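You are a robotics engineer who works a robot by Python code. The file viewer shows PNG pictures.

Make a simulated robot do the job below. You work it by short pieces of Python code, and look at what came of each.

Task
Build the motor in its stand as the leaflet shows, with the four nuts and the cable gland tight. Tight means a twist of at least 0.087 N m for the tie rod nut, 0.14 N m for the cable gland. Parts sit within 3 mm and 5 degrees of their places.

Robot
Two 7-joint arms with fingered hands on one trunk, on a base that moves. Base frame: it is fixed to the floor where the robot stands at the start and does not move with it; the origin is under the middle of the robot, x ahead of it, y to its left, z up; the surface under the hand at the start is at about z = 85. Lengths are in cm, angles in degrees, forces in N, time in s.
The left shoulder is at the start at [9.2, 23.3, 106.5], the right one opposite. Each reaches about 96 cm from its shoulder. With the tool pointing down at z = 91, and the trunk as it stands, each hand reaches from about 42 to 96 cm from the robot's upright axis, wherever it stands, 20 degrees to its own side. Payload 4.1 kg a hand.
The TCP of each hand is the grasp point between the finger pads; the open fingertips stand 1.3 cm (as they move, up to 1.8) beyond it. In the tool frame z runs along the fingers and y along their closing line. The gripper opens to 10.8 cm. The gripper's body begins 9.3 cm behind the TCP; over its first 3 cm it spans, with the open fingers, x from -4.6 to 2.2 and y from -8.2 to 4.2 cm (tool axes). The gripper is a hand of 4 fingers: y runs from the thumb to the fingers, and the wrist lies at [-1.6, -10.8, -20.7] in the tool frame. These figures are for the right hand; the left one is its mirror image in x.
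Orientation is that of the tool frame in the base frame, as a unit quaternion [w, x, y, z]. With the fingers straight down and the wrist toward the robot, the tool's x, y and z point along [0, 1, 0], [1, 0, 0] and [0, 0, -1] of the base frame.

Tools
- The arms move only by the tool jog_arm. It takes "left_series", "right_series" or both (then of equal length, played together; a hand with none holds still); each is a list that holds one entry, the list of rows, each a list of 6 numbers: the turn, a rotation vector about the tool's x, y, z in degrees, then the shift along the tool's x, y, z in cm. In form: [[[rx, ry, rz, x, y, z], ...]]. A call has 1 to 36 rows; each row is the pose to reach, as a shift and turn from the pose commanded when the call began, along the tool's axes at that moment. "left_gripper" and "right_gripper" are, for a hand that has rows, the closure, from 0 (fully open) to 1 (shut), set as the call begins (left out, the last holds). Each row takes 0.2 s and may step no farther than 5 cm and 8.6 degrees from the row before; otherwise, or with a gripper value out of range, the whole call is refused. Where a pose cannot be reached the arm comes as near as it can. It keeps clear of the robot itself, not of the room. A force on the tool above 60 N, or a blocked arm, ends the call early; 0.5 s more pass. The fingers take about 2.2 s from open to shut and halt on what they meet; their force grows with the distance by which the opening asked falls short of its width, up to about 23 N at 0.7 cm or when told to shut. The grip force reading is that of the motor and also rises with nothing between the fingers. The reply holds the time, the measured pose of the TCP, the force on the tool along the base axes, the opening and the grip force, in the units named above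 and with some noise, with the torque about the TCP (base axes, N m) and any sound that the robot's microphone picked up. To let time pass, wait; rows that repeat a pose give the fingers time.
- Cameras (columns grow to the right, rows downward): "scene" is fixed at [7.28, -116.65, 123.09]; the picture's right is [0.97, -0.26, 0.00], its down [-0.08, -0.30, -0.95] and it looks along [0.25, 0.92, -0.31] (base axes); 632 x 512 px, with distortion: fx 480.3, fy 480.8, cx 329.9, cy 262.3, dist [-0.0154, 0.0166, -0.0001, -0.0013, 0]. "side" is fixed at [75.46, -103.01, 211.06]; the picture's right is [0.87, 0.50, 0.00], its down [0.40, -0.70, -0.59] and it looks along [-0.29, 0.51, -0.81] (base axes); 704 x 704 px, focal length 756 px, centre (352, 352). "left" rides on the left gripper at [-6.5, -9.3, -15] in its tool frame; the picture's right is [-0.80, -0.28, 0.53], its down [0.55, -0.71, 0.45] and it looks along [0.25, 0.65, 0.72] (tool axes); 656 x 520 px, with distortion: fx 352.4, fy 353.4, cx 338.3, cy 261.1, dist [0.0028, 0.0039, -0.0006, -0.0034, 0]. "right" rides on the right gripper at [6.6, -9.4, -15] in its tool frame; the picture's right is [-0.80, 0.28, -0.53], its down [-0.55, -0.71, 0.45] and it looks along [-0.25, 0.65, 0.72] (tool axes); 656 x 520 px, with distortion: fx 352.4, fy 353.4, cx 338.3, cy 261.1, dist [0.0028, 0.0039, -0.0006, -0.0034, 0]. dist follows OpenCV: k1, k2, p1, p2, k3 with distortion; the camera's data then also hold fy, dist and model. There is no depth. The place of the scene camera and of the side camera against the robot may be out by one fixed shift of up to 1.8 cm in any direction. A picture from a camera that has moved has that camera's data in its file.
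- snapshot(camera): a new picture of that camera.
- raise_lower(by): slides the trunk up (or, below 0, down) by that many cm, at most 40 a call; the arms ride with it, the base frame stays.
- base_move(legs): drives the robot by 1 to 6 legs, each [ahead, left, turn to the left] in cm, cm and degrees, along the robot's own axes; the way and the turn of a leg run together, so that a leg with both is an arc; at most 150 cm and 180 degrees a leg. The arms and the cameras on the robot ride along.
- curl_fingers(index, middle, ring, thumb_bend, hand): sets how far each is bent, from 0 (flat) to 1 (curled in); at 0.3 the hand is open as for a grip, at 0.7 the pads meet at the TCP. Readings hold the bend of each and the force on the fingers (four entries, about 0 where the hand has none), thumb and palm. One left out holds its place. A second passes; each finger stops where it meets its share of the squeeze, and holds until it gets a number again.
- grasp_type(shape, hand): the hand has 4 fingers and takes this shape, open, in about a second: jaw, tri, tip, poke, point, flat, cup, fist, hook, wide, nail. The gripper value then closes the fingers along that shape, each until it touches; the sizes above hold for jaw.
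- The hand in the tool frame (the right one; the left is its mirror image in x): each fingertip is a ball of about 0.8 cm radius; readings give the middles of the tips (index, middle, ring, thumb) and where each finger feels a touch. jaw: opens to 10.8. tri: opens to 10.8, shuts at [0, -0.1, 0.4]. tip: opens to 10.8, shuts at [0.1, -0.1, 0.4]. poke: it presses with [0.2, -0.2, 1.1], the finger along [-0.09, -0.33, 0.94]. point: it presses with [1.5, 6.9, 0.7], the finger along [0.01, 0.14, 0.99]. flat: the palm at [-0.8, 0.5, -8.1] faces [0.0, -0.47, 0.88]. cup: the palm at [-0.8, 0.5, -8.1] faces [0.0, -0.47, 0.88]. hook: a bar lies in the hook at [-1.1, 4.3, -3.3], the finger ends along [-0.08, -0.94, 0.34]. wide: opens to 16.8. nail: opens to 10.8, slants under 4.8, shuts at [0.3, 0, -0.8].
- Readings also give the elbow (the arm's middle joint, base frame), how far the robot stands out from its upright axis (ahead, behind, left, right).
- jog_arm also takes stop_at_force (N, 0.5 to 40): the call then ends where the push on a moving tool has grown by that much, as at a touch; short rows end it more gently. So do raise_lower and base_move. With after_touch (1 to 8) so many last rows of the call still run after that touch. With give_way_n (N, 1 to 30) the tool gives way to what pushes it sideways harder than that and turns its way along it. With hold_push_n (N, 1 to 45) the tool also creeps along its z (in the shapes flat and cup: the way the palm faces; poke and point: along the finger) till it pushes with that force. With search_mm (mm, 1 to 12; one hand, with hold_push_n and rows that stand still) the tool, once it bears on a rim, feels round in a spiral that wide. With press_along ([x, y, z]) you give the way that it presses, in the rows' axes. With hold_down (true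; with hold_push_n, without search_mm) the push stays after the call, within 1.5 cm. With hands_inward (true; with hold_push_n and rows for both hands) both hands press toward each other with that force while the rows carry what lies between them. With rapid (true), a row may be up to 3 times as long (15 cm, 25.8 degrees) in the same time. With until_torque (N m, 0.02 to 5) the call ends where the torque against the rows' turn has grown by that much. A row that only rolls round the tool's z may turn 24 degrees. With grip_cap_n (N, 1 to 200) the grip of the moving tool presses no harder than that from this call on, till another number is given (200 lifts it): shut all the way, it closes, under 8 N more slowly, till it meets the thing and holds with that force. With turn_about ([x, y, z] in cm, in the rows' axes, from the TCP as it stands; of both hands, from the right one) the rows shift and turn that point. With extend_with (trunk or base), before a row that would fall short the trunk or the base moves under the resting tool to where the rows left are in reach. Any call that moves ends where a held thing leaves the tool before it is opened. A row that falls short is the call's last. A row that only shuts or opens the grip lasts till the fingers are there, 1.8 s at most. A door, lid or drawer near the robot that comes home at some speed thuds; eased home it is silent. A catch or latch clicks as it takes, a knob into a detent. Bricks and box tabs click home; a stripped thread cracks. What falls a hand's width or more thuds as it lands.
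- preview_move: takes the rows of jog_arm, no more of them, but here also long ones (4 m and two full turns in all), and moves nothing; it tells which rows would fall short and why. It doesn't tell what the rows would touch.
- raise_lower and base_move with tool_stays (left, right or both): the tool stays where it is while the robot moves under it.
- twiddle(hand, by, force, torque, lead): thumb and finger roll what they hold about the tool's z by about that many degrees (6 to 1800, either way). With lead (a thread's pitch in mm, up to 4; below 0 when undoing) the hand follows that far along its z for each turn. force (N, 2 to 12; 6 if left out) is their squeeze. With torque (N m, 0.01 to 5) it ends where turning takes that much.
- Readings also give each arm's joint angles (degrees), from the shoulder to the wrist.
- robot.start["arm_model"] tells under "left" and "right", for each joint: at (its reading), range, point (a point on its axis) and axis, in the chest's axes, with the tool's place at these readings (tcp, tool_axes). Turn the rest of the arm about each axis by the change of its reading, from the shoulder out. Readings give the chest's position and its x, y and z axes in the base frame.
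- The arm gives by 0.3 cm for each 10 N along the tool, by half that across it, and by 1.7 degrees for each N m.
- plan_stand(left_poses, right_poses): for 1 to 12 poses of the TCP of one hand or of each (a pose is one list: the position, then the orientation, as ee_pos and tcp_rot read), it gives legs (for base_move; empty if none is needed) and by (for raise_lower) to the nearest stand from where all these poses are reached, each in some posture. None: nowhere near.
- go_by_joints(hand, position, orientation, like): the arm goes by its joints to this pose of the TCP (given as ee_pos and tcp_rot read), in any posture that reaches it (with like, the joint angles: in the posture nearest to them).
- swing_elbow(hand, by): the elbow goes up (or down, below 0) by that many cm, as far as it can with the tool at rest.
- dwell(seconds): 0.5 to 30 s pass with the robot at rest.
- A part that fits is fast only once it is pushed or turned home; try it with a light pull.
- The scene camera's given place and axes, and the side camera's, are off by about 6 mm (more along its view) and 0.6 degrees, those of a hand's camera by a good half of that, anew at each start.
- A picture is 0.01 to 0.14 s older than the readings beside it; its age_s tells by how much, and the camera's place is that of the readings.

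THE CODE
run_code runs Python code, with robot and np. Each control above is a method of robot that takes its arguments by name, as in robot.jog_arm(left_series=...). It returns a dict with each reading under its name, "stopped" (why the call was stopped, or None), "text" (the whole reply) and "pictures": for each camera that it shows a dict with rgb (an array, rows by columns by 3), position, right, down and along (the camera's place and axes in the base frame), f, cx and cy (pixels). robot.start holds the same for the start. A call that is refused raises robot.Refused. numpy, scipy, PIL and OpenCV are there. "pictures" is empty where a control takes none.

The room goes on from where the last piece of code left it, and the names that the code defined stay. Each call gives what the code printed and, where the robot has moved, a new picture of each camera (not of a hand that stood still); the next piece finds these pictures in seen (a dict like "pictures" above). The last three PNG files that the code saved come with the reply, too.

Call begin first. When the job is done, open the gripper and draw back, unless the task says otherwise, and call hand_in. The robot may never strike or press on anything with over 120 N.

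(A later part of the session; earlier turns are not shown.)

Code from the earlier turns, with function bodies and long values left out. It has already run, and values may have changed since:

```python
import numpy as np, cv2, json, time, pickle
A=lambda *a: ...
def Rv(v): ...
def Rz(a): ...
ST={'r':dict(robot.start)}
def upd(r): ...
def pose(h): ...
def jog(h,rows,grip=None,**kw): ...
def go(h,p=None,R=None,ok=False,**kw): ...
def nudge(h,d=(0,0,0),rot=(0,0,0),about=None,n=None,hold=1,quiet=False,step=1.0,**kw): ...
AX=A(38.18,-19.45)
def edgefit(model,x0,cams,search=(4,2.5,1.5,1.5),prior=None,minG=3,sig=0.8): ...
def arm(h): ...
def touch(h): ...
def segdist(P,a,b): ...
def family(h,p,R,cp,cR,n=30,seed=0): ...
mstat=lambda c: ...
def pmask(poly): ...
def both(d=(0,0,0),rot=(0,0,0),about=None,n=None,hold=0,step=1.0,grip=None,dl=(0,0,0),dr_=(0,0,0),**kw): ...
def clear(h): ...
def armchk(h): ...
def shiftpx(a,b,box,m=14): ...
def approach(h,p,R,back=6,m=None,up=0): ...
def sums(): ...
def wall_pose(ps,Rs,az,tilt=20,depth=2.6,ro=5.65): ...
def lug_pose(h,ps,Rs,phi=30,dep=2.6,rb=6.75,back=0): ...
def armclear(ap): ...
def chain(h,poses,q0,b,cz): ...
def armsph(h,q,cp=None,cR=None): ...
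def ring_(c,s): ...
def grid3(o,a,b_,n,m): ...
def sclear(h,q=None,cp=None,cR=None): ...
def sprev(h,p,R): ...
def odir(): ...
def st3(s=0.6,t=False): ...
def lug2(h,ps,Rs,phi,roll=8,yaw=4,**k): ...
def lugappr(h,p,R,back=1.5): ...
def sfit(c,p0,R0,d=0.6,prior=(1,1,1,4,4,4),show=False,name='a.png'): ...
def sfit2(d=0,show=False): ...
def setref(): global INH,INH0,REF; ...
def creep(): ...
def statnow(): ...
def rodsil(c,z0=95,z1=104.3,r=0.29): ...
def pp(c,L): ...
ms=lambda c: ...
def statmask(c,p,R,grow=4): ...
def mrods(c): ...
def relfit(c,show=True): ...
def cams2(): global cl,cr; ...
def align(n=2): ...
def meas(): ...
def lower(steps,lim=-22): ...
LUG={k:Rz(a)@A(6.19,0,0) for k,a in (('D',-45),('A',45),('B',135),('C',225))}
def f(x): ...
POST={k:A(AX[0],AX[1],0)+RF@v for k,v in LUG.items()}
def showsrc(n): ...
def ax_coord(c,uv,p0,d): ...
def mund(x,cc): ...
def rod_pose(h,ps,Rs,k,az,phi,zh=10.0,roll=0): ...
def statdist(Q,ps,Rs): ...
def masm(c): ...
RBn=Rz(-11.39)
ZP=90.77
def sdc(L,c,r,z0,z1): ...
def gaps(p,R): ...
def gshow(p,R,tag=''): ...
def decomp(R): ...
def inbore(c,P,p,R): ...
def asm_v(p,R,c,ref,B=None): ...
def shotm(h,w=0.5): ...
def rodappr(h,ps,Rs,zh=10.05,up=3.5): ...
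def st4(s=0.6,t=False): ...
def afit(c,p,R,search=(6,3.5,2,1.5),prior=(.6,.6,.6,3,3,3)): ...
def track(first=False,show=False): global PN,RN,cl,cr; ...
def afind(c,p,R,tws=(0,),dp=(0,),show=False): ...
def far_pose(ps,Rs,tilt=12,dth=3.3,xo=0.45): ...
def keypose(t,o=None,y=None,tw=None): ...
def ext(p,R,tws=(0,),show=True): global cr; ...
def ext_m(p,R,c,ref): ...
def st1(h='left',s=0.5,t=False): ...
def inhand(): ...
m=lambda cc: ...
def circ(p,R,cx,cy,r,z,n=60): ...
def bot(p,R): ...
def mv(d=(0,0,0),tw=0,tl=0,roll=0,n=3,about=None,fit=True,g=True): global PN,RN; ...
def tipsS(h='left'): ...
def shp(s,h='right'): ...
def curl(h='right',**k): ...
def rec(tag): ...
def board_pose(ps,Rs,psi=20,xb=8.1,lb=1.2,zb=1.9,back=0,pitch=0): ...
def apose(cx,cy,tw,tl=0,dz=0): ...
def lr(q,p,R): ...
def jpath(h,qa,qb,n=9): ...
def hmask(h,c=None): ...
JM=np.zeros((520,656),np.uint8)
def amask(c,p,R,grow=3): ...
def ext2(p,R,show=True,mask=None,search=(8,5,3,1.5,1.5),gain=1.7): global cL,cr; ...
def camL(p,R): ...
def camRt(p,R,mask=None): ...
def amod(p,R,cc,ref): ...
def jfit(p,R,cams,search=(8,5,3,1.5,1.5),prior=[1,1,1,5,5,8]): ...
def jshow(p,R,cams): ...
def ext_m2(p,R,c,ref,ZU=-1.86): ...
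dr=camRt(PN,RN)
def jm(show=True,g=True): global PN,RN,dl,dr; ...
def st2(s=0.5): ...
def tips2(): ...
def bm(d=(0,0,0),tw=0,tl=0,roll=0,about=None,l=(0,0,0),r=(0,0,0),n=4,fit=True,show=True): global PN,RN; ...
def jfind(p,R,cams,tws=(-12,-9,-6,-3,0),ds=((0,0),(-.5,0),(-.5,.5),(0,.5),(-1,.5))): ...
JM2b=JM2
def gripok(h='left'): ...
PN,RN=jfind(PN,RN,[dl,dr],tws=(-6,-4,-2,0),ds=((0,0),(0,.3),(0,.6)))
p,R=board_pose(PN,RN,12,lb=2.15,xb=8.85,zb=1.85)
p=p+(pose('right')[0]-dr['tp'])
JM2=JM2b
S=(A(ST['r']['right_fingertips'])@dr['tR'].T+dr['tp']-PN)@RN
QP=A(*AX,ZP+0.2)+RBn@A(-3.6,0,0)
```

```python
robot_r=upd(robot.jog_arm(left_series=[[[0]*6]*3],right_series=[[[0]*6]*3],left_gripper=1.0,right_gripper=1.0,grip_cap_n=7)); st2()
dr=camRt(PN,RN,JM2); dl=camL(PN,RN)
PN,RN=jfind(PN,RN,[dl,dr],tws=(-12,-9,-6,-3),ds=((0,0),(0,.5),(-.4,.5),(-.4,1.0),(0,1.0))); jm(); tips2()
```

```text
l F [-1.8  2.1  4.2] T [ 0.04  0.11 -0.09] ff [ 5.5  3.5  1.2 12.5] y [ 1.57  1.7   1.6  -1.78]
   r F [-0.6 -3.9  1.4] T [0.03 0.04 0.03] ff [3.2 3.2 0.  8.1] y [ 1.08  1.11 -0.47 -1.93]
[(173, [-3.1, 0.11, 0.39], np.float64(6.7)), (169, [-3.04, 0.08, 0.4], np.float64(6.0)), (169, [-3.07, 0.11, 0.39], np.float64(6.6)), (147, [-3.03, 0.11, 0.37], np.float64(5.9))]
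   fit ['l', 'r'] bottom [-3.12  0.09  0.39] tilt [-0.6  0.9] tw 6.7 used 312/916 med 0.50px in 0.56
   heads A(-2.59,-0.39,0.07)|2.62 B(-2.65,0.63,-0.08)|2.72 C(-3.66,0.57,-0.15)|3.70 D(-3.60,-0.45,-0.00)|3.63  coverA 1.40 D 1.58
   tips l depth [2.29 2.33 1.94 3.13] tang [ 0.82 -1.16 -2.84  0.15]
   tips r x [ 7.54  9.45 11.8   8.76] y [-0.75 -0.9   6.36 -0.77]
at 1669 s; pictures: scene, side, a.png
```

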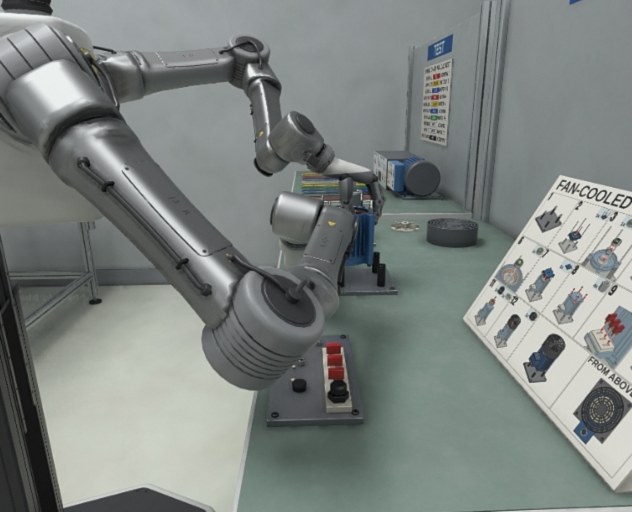

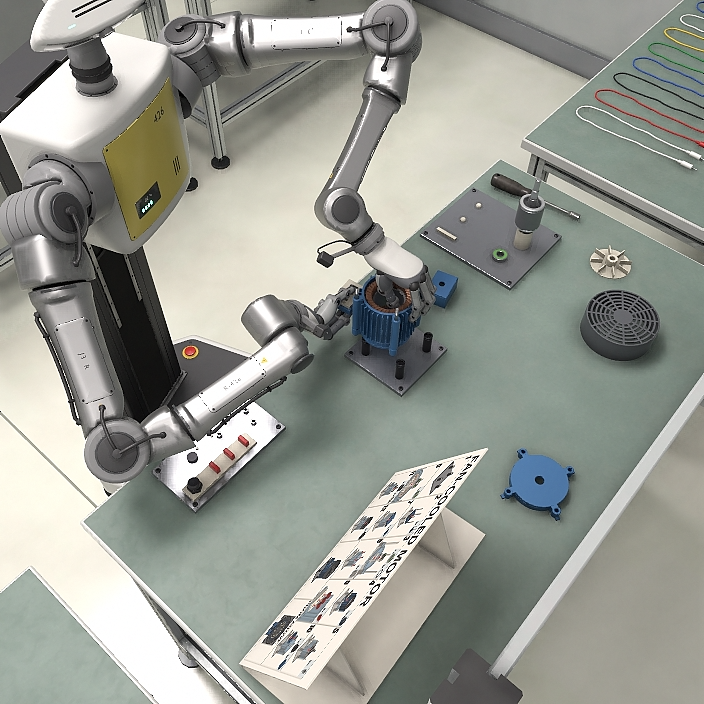

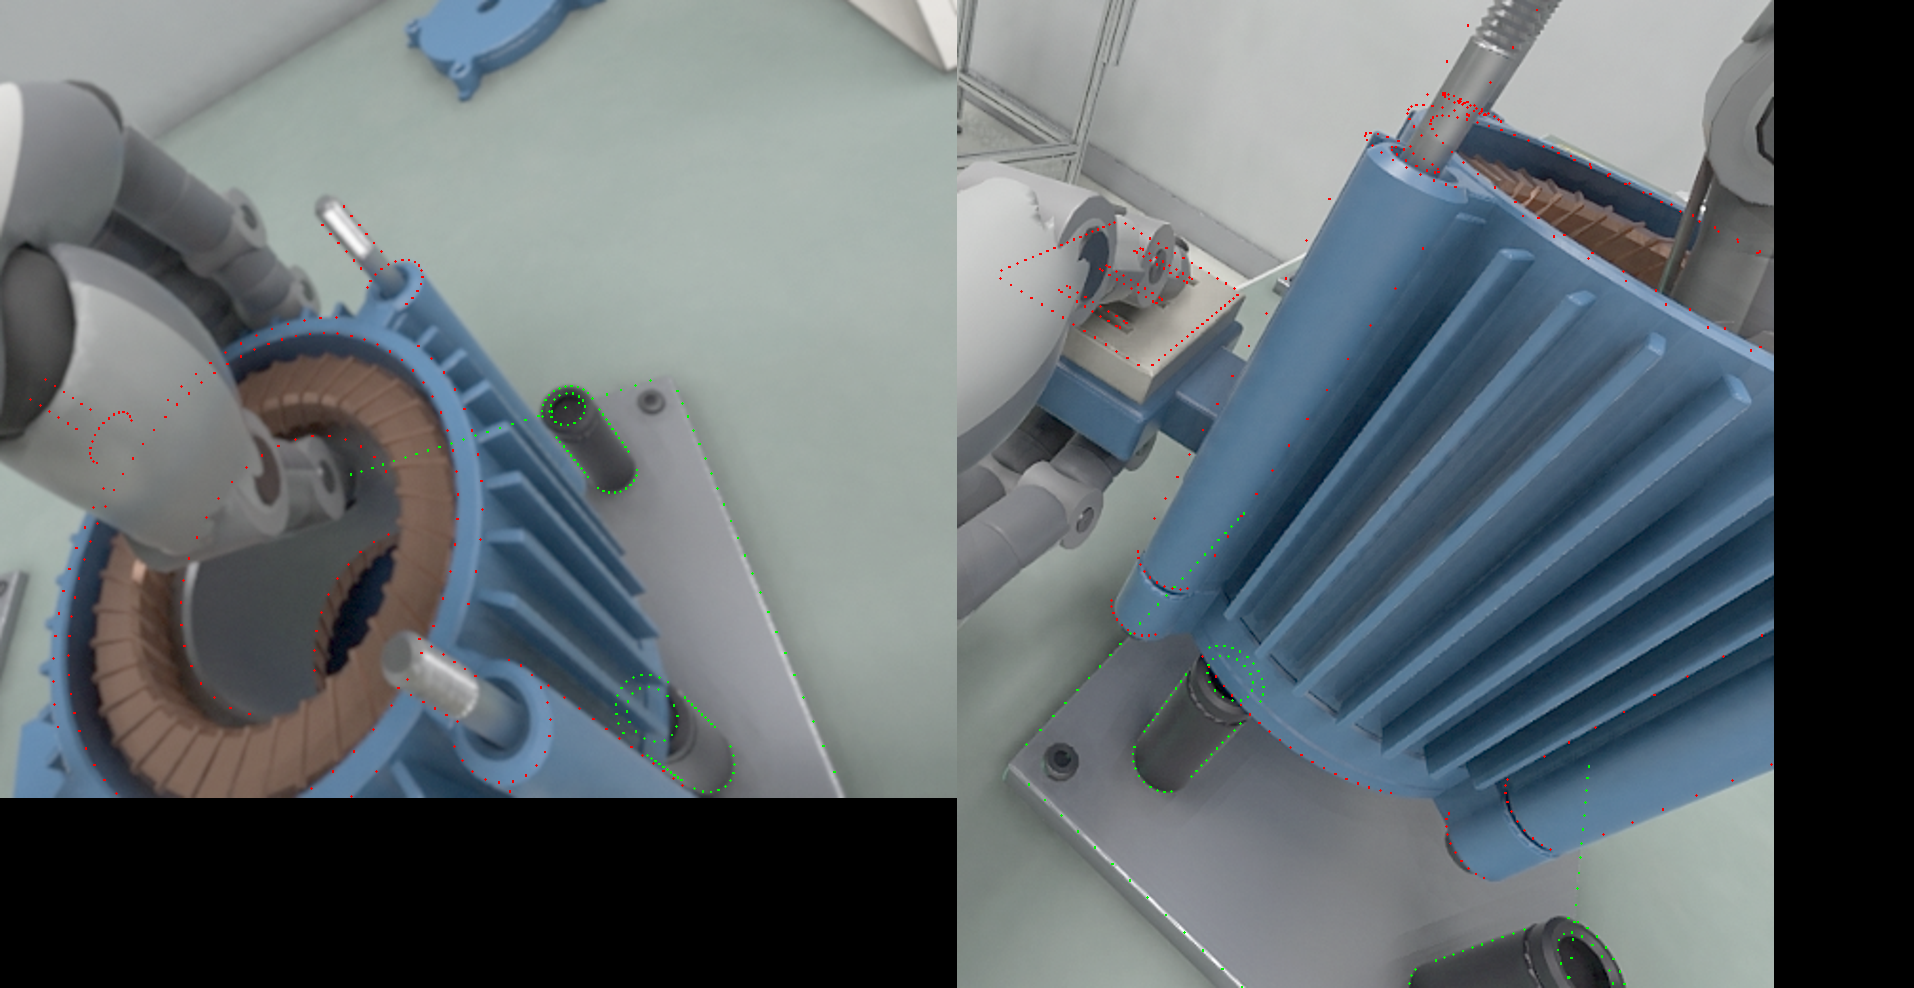

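```python
jog('right',[[0]*6]*4,grip=0.6); st2()
jog('left',[[0]*6]*5,grip=0.58); st2()
JM2=JM; jm(); JM2=JM2b; tips2()
```

```text
l F [-0.1  1.5  3.6] T [ 0.04  0.14 -0.11] ff [ 5.8  3.7  1.  11.4] y [ 1.55  1.7   1.57 -1.78]
   r F [-3.4 -3.2  1.2] T [-0.03  0.05 -0.05] ff [0.1 0.  4.3 0. ] y [ 2.9   2.9  -0.81 -2.99]
   l F [-0.4  0.3  0.1] T [-0.    0.02  0.02] ff [0.  0.1 0.  0.1] y [ 3.    3.06  3.18 -3.17]
   r F [-2.9 -2.4  0.8] T [-0.01  0.06 -0.05] ff [0.1 0.  3.8 0.1] y [ 2.9   2.9  -0.76 -2.99]
   fit ['l', 'r'] bottom [-3.04  0.1   0.36] tilt [-0.6  1.5] tw 6.6 used 352/914 med 0.52px in 0.55
   heads A(-2.53,-0.37,0.08)|2.56 B(-2.59,0.63,-0.16)|2.67 C(-3.59,0.57,-0.22)|3.63 D(-3.53,-0.43,0.02)|3.56  coverA 1.37 D 1.57
   tips l depth [2.01 1.97 1.55 3.35] tang [ 0.62 -1.27 -2.96  0.18]
   tips r x [ 7.59  9.35 12.04  9.06] y [-0.5  -0.81  5.46 -0.6 ]
at 1676 s; pictures: scene, right, left, side, a.png
```

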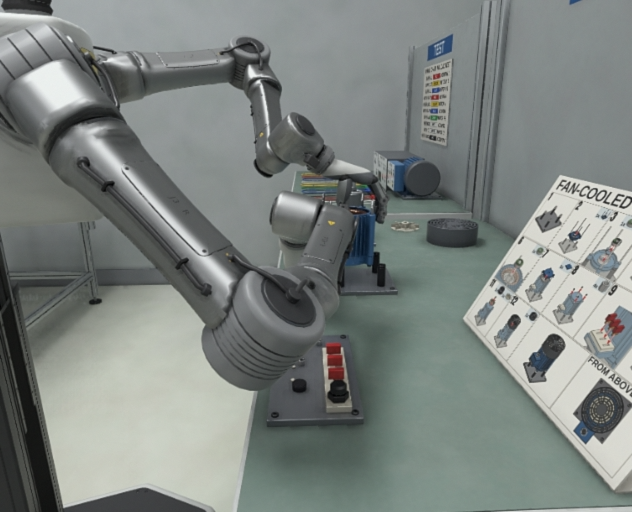

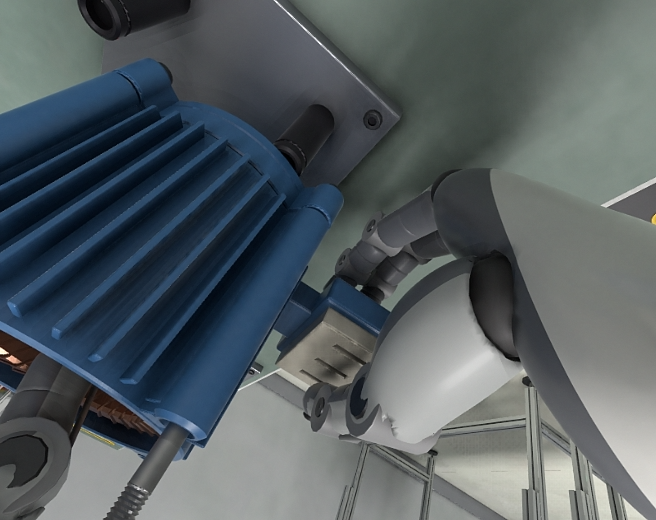

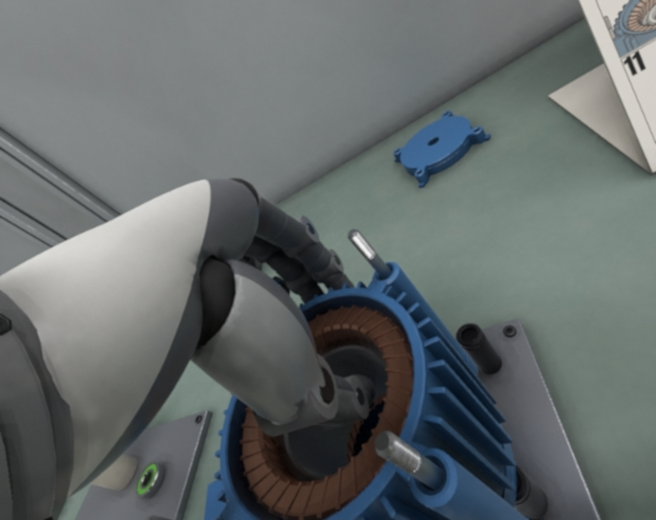

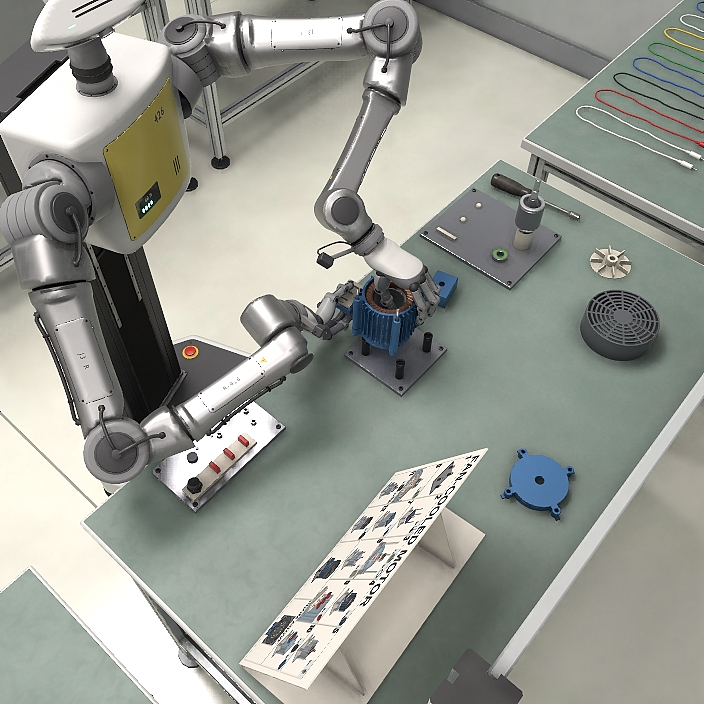

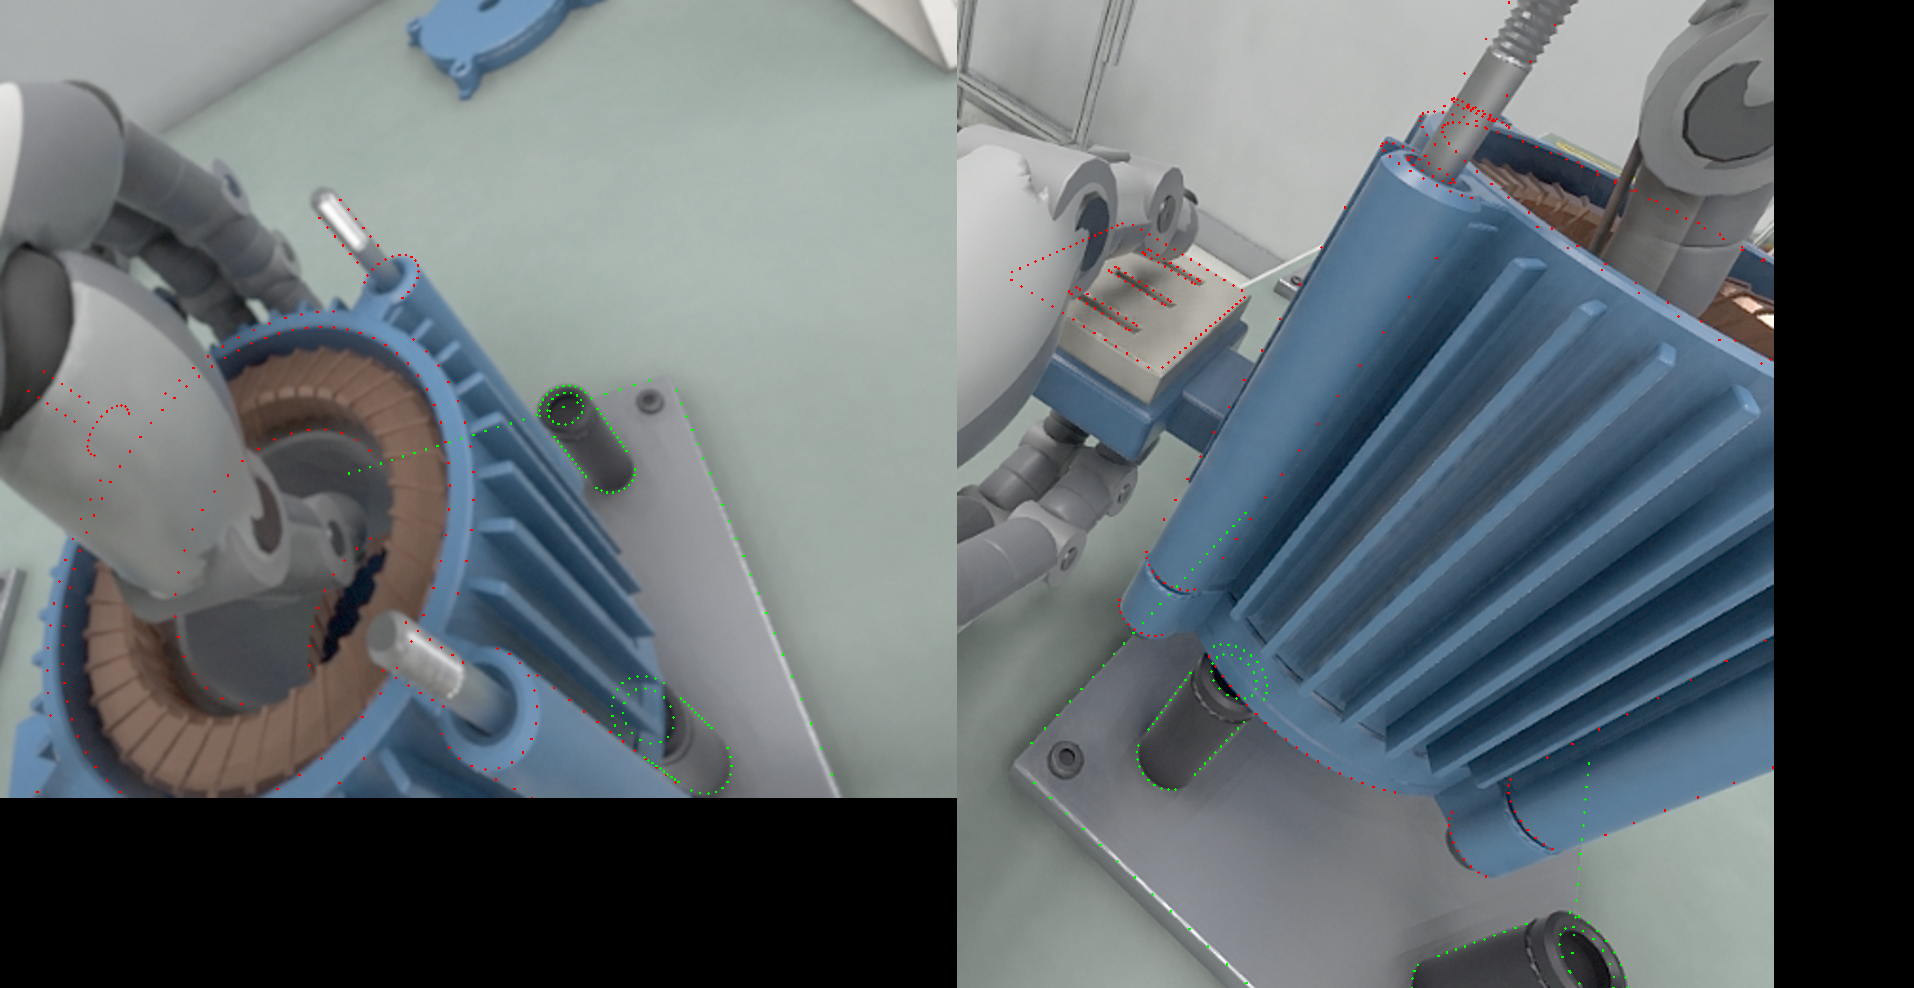

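```python
touch('right')
nudge('right',RBn@A(-0.45,-0.3,0),n=3,quiet=True); st2()
JM2=JM; jm(); JM2=JM2b; tips2()
```

```text
touch [] tips [[0.91, 2.9, 0.28], [-0.18, -2.99, 0.31]]
   l F [-0.3 -0.5  0.1] T [-0.04  0.01 -0.02] ff [0.  0.1 0.  0. ] y [ 3.    3.06  3.18 -3.17]
   r F [-0.2  0.  -0.1] T [-0.02  0.02  0.02] ff [0.1 0.  0.1 0.1] y [ 2.9   2.9  -0.79 -2.99]
   fit ['l', 'r'] bottom [-3.11  0.11  0.34] tilt [-0.6  0.7] tw 7.8 used 342/916 med 0.66px in 0.48
   heads A(-2.49,-0.44,0.00)|2.53 B(-2.57,0.74,-0.12)|2.67 C(-3.75,0.66,-0.19)|3.81 D(-3.67,-0.53,-0.07)|3.71  coverA 1.38 D 1.60
   tips l depth [2.1  2.05 1.63 3.35] tang [ 0.78 -1.11 -2.81  0.2 ]
   tips r x [ 7.89  9.65 12.33  9.29] y [-0.66 -1.    5.08 -0.78]
at 1677 s; pictures: scene, right, side, a.png
```

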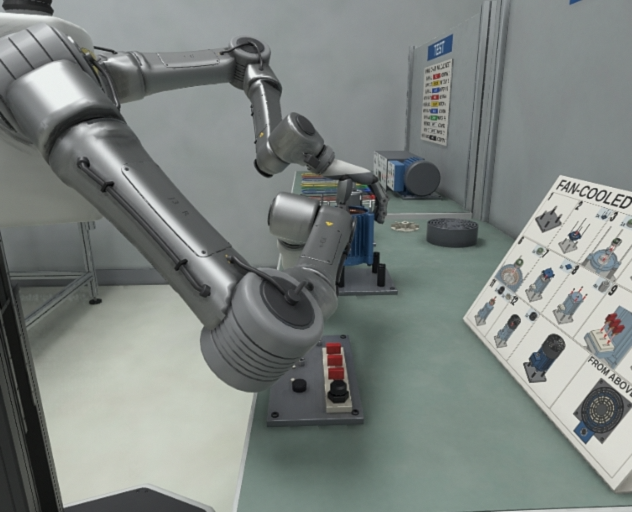

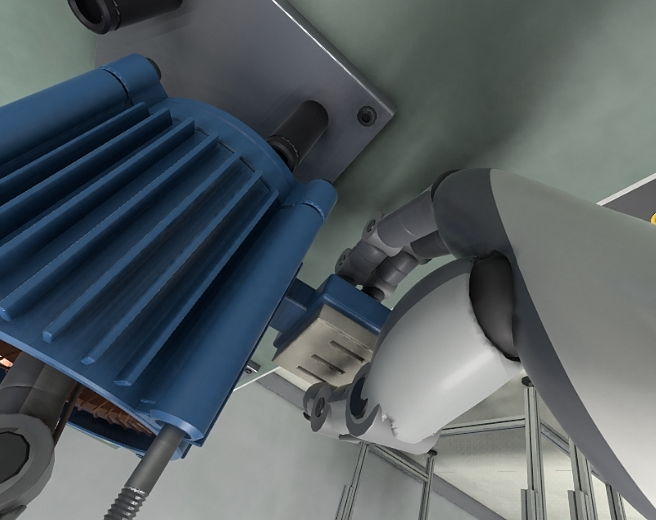

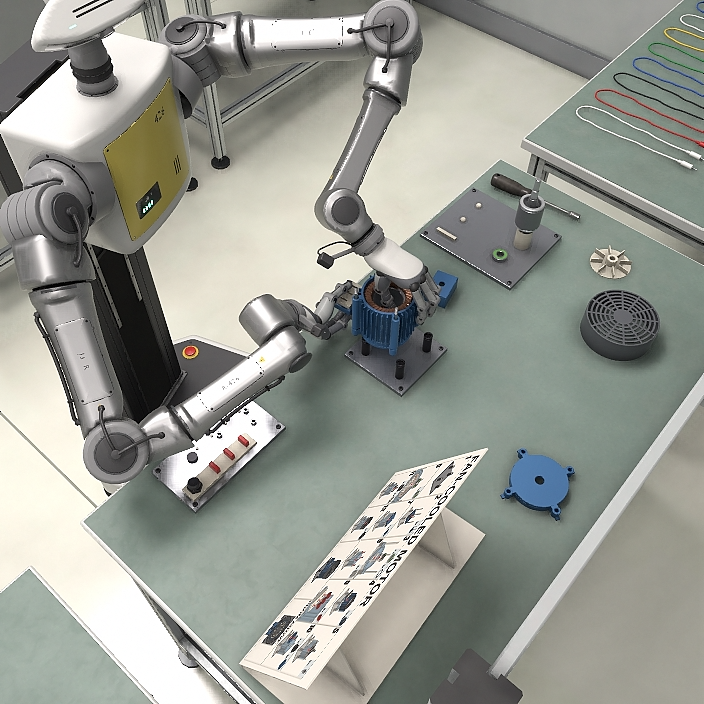

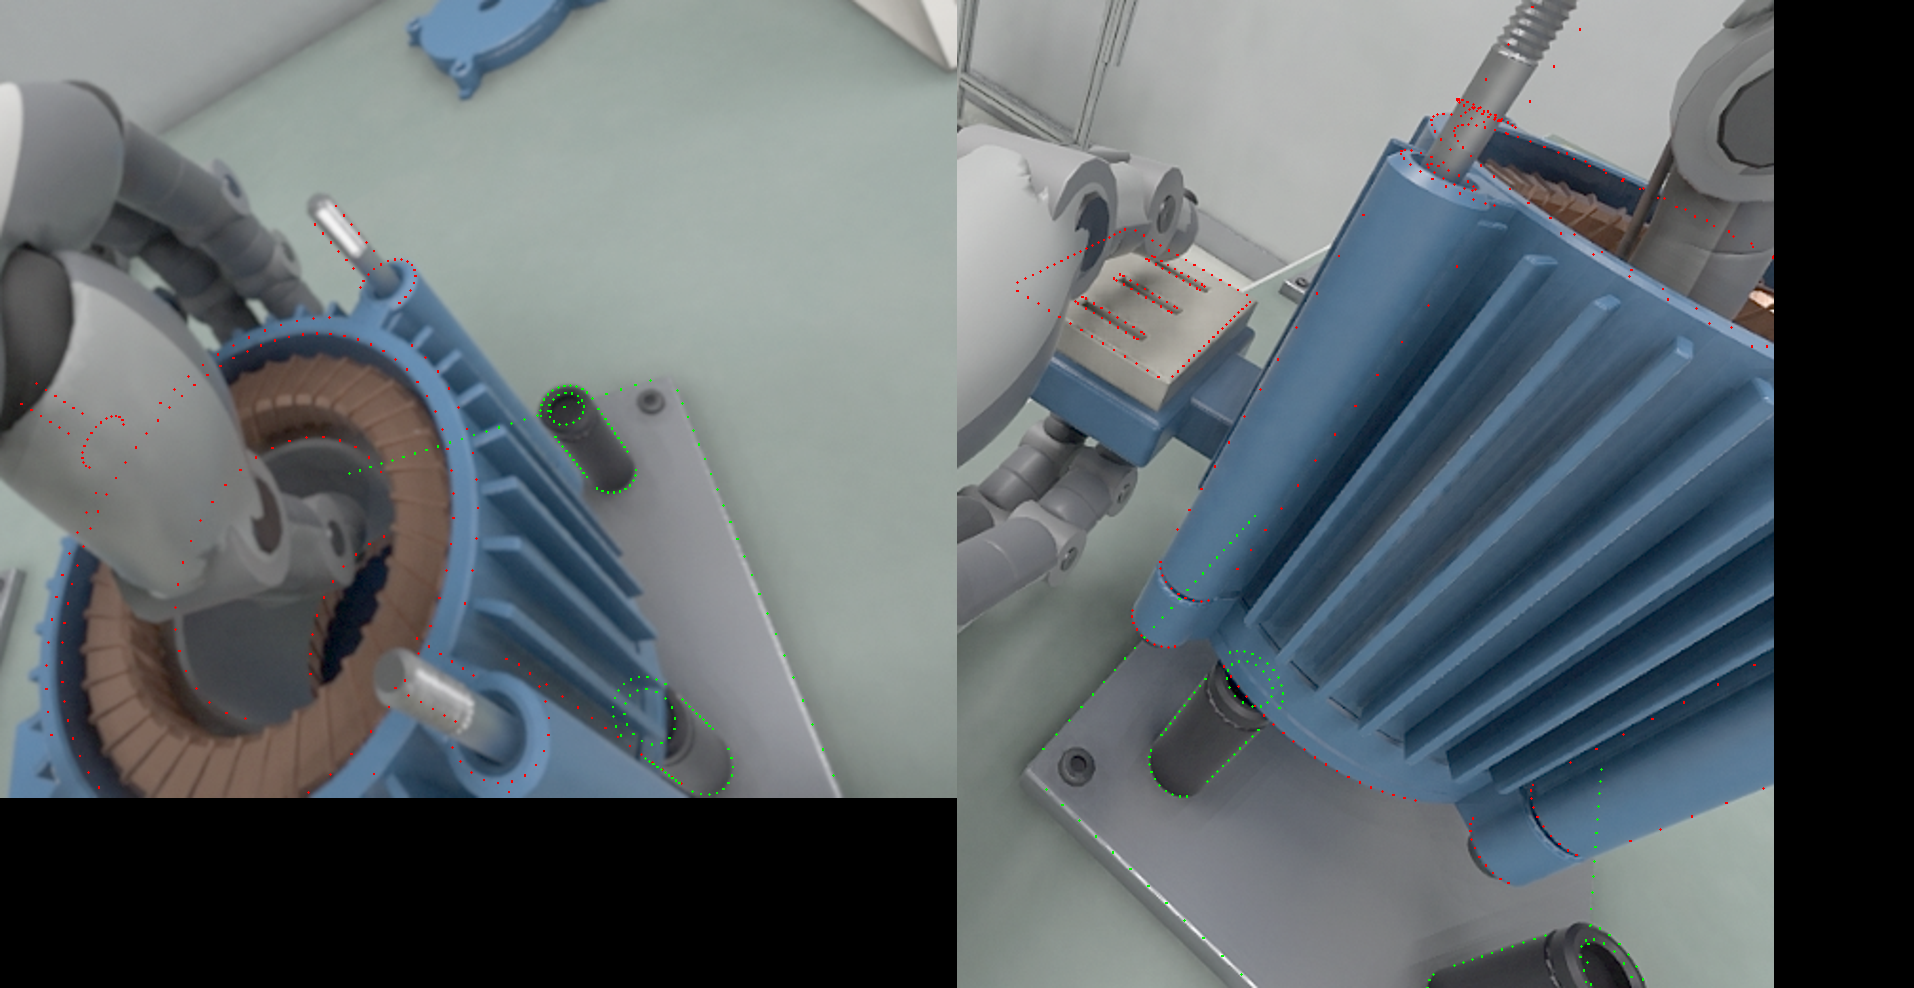

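```python
def jm(show=True,g=True,mask=None,ms=True):
    global PN,RN,dl,dr
    dr=camRt(PN,RN,JM2 if mask is None else mask); cams=[dr]
    if USE_L: dl=camL(PN,RN); cams=[dl,dr]
    best=[]
    for tw in ((-2,0,2) if ms else (0,)):
        p0,R0=PN,Rz(tw)@RN
        x,inf=edgefit(lambda x,cc:amod(p0+x[:3],Rv(x[3:6])@R0,cc,(p0,R0)),np.zeros(6),cams,search=(14,9,5,3,1.5),prior=[1,1,.5,4,4,8])
        best.append((int(inf.split()[1].split('/')[0])*float(inf.split()[-1]),p0+x[:3],Rv(x[3:6])@R0))
    _,p,R=max(best,key=lambda a:a[0]); PN,RN=jfit(p,R,cams,search=(4,2.5,1.5))
    if show: jshow(PN,RN,cams)
    if g: heads()
def heads():
    hb={k:((PN+RN@(LUG[k]+A(0,0,-2.13))-POST[k]-A(0,0,ZP))@RBn).round(2) for k in 'ABCD'}; b=bot(PN,RN)
    print('   heads',' '.join('%s(%.2f,%.2f,%.2f)|%.2f'%(k,*v,np.hypot(*v[:2])) for k,v in hb.items()),' coverA %.2f D %.2f'%(6.05-np.hypot(b[0]+4.38,b[1]+4.38),6.05-np.hypot(b[0]+4.38,b[1]-4.38)))
def tipsx(h,c=None):
    c=c or (dr if h=='right' else dl); S=(A(ST['r'][h+'_fingertips'])@c['tR'].T+c['tp']-PN)@RN; print('   tips',h,S.round(2).tolist(),ST['r'][h+'_bend'])
USE_L=True
nudge('right',RBn@A(-0.7,-0.4,0),n=2,quiet=True)
curl(ring=0.74); curl(index=0.57,middle=0.57,thumb_bend=0.57); st2(); print(ST['r']['right_fingertips']); jm(mask=JM); tipsx('right')
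```

```text
l F [-0.3  0.2  0.2] T [0.03 0.01 0.02] ff [0.  0.  0.1 0.1] y [ 3.    3.06  3.18 -3.17]
   r F [-0.2 -0.   0.1] T [ 0.   -0.02  0.04] ff [0.1 0.1 0.  0.1] y [ 2.61  2.65 -0.94 -2.66]
[[0.81, 2.61, 0.35], [-0.91, 2.65, 0.44], [-2.88, -0.94, -4.32], [-0.2, -2.66, 0.34]]
   fit ['l', 'r'] bottom [-3.05  0.14  0.34] tilt [-0.5  0.1] tw 6.6 used 365/915 med 0.41px in 0.64
   heads A(-2.51,-0.34,-0.05)|2.53 B(-2.57,0.67,-0.07)|2.66 C(-3.58,0.61,-0.14)|3.63 D(-3.52,-0.40,-0.12)|3.54  coverA 1.34 D 1.60
   tips right [[8.81, -0.25, -1.13], [10.51, -0.49, -1.24], [13.04, 4.11, 2.21], [10.05, -0.29, 4.09]] [0.56, 0.56, 0.87, 0.56]
at 1681 s; pictures: scene, right, side, a.png
```

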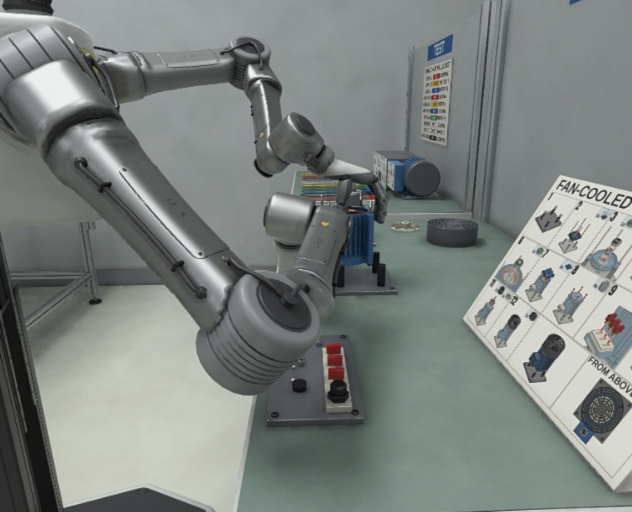

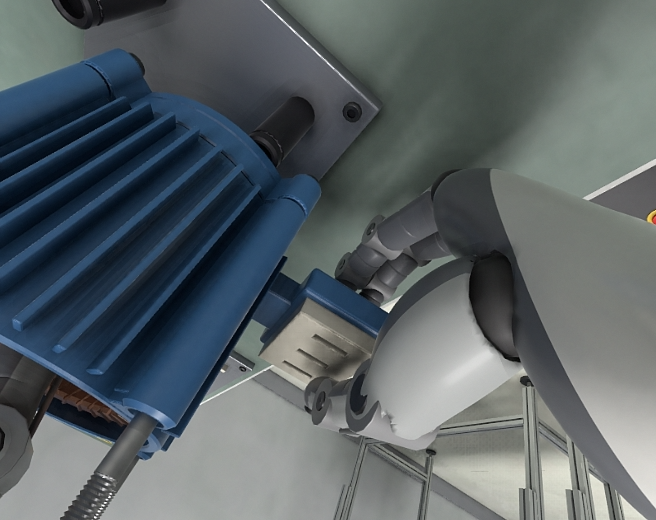

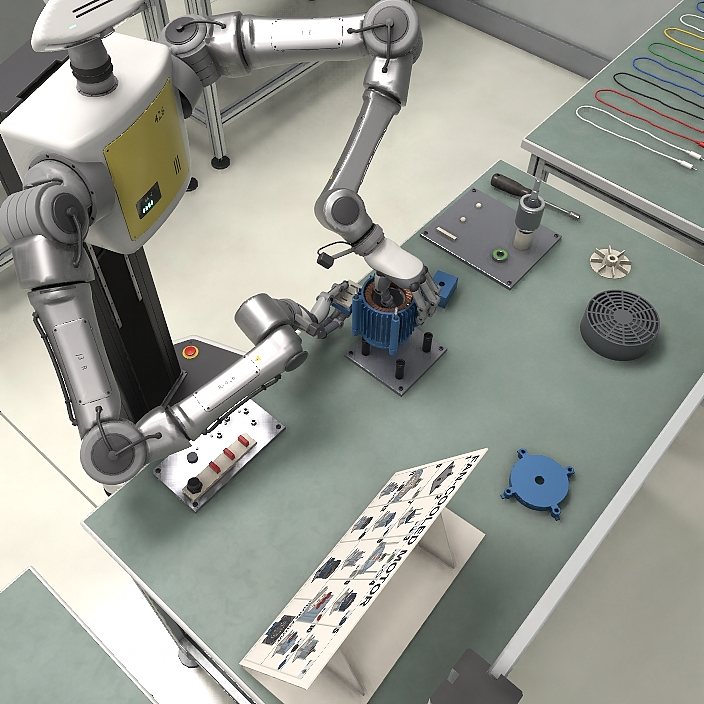

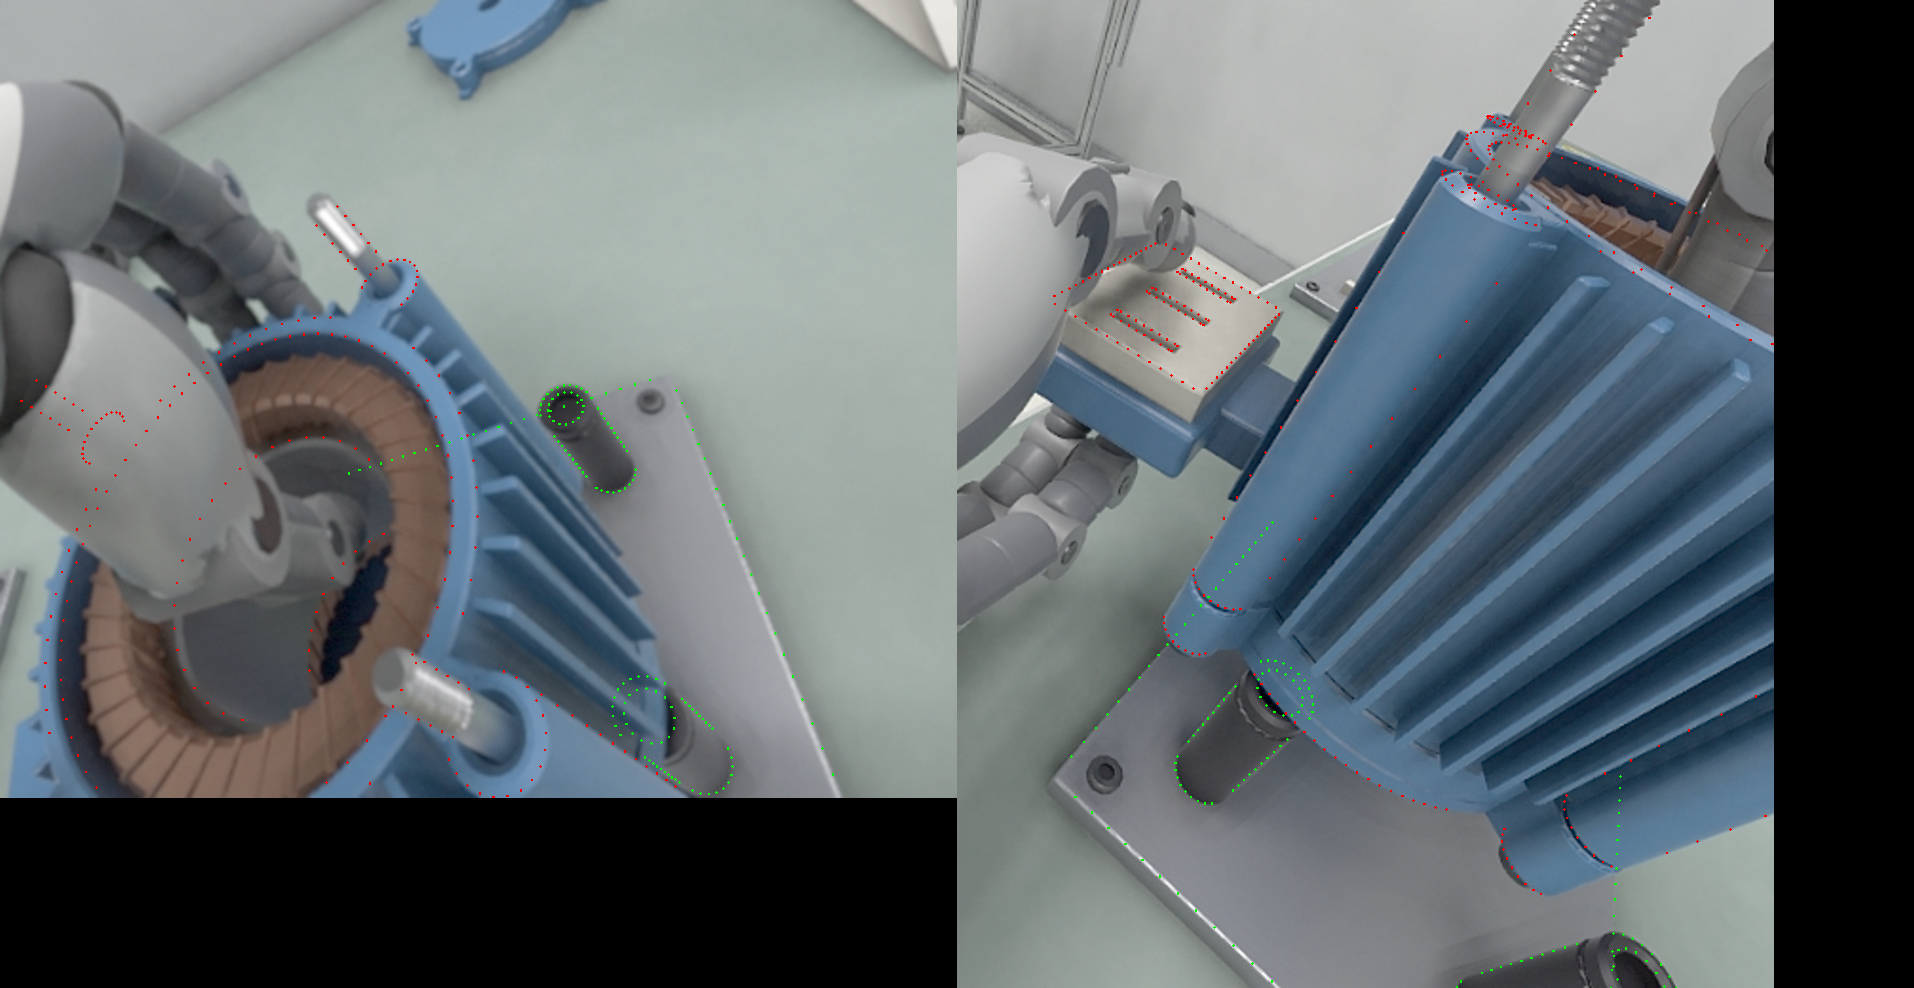

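```python
nudge('right',A(0,0,0.38),n=1,quiet=True)
curl(ring=0.73); st2(1.0); curl(ring=0.73); st2(); print(ST['r']['right_fingertips'],ST['r']['right_bend']); jm(mask=JM,show=False,ms=False); tipsx('right')
```

```text
l F [ 0.1 -0.1  0.1] T [-0.03  0.03 -0.01] ff [0.  0.1 0.1 0. ] y [ 3.    3.06  3.18 -3.17]
   r F [ 0.1 -0.1 -0. ] T [0.02 0.04 0.  ] ff [0.  0.1 0.  0. ] y [ 2.61  2.65 -1.09 -2.66]
   l F [0.1 0.5 0.2] T [0. 0. 0.] ff [0.1 0.  0.  0. ] y [ 3.    3.06  3.18 -3.17]
   r F [ 0.5 -0.3 -0.2] T [ 0.   -0.01 -0.01] ff [0.  0.  0.  0.1] y [ 2.61  2.65 -0.83 -2.66]
[[0.81, 2.61, 0.35], [-0.91, 2.65, 0.44], [-2.91, -0.83, -2.0], [-0.2, -2.66, 0.34]] [0.56, 0.56, 0.79, 0.56]
   fit ['l', 'r'] bottom [-3.02  0.17  0.35] tilt [-0.4  0.1] tw 6.5 used 376/915 med 0.45px in 0.61
   heads A(-2.50,-0.30,-0.04)|2.52 B(-2.55,0.69,-0.06)|2.64 C(-3.55,0.63,-0.11)|3.61 D(-3.49,-0.36,-0.10)|3.51  coverA 1.30 D 1.62
   tips right [[8.87, -0.23, -0.76], [10.58, -0.48, -0.87], [12.93, 1.8, 2.5], [10.1, -0.29, 4.46]] [0.56, 0.56, 0.79, 0.56]
at 1686 s; pictures: scene, right, side
```

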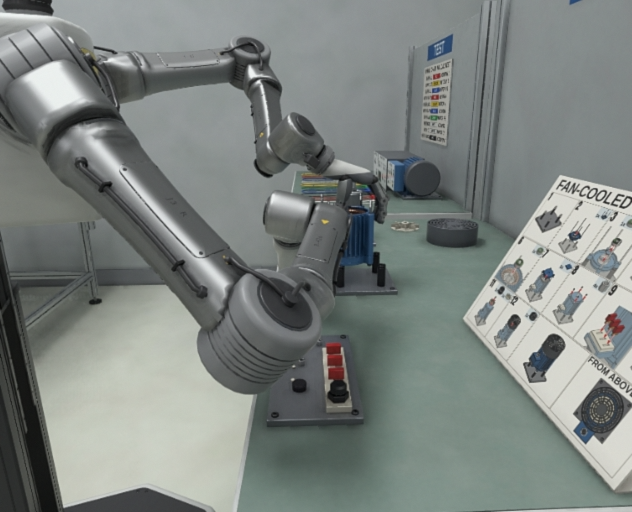

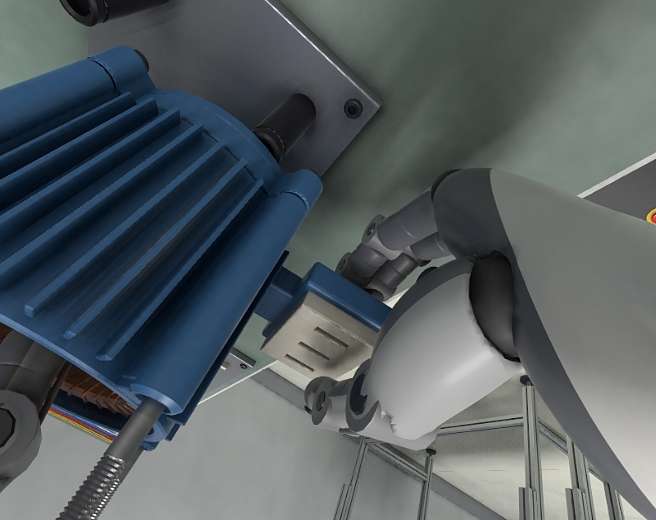

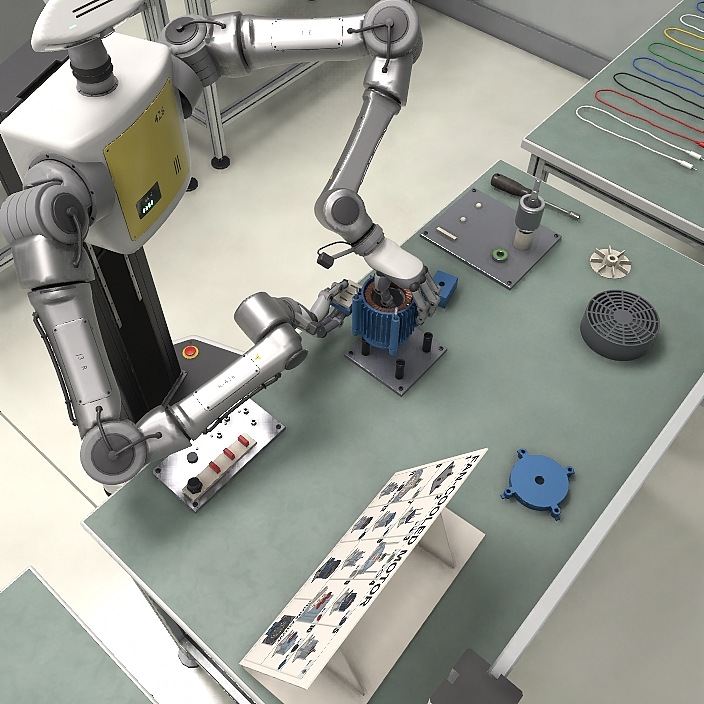

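```python
jog('right',[[0]*6]*1,grip_cap_n=200); curl(ring=0.72); st2(); print(ST['r']['right_fingertips'],ST['r']['right_bend'])
curl(ring=0.72,index=0.615,middle=0.615,thumb_bend=0.615); st2(); print(ST['r']['right_fingertips'],ST['r']['right_bend'])
```

```text
l F [0.5 0.1 0.1] T [-0.01  0.01  0.  ] ff [0.1 0.  0.  0. ] y [ 3.    3.06  3.18 -3.17]
   r F [0.1 0.1 0.2] T [ 0.01 -0.01  0.  ] ff [0. 0. 0. 0.] y [ 2.61  2.65  0.36 -2.66]
[[0.81, 2.61, 0.35], [-0.91, 2.65, 0.44], [-2.86, 0.36, -0.44], [-0.2, -2.66, 0.34]] [0.56, 0.56, 0.72, 0.56]
   l F [-0.  -0.2  0.1] T [ 0.01 -0.02 -0.02] ff [0.  0.1 0.  0. ] y [ 3.    3.06  3.18 -3.17]
   r F [ 0.3 -0.  -0.3] T [ 0.01  0.01 -0.02] ff [0.1 0.1 0.1 0. ] y [ 1.93  1.91  0.36 -2.04]
[[0.83, 1.93, 0.47], [-0.98, 1.91, 0.45], [-2.86, 0.36, -0.44], [-0.1, -2.04, 0.3]] [0.61, 0.61, 0.72, 0.6]
at 1690 s; pictures: scene, right, side
```

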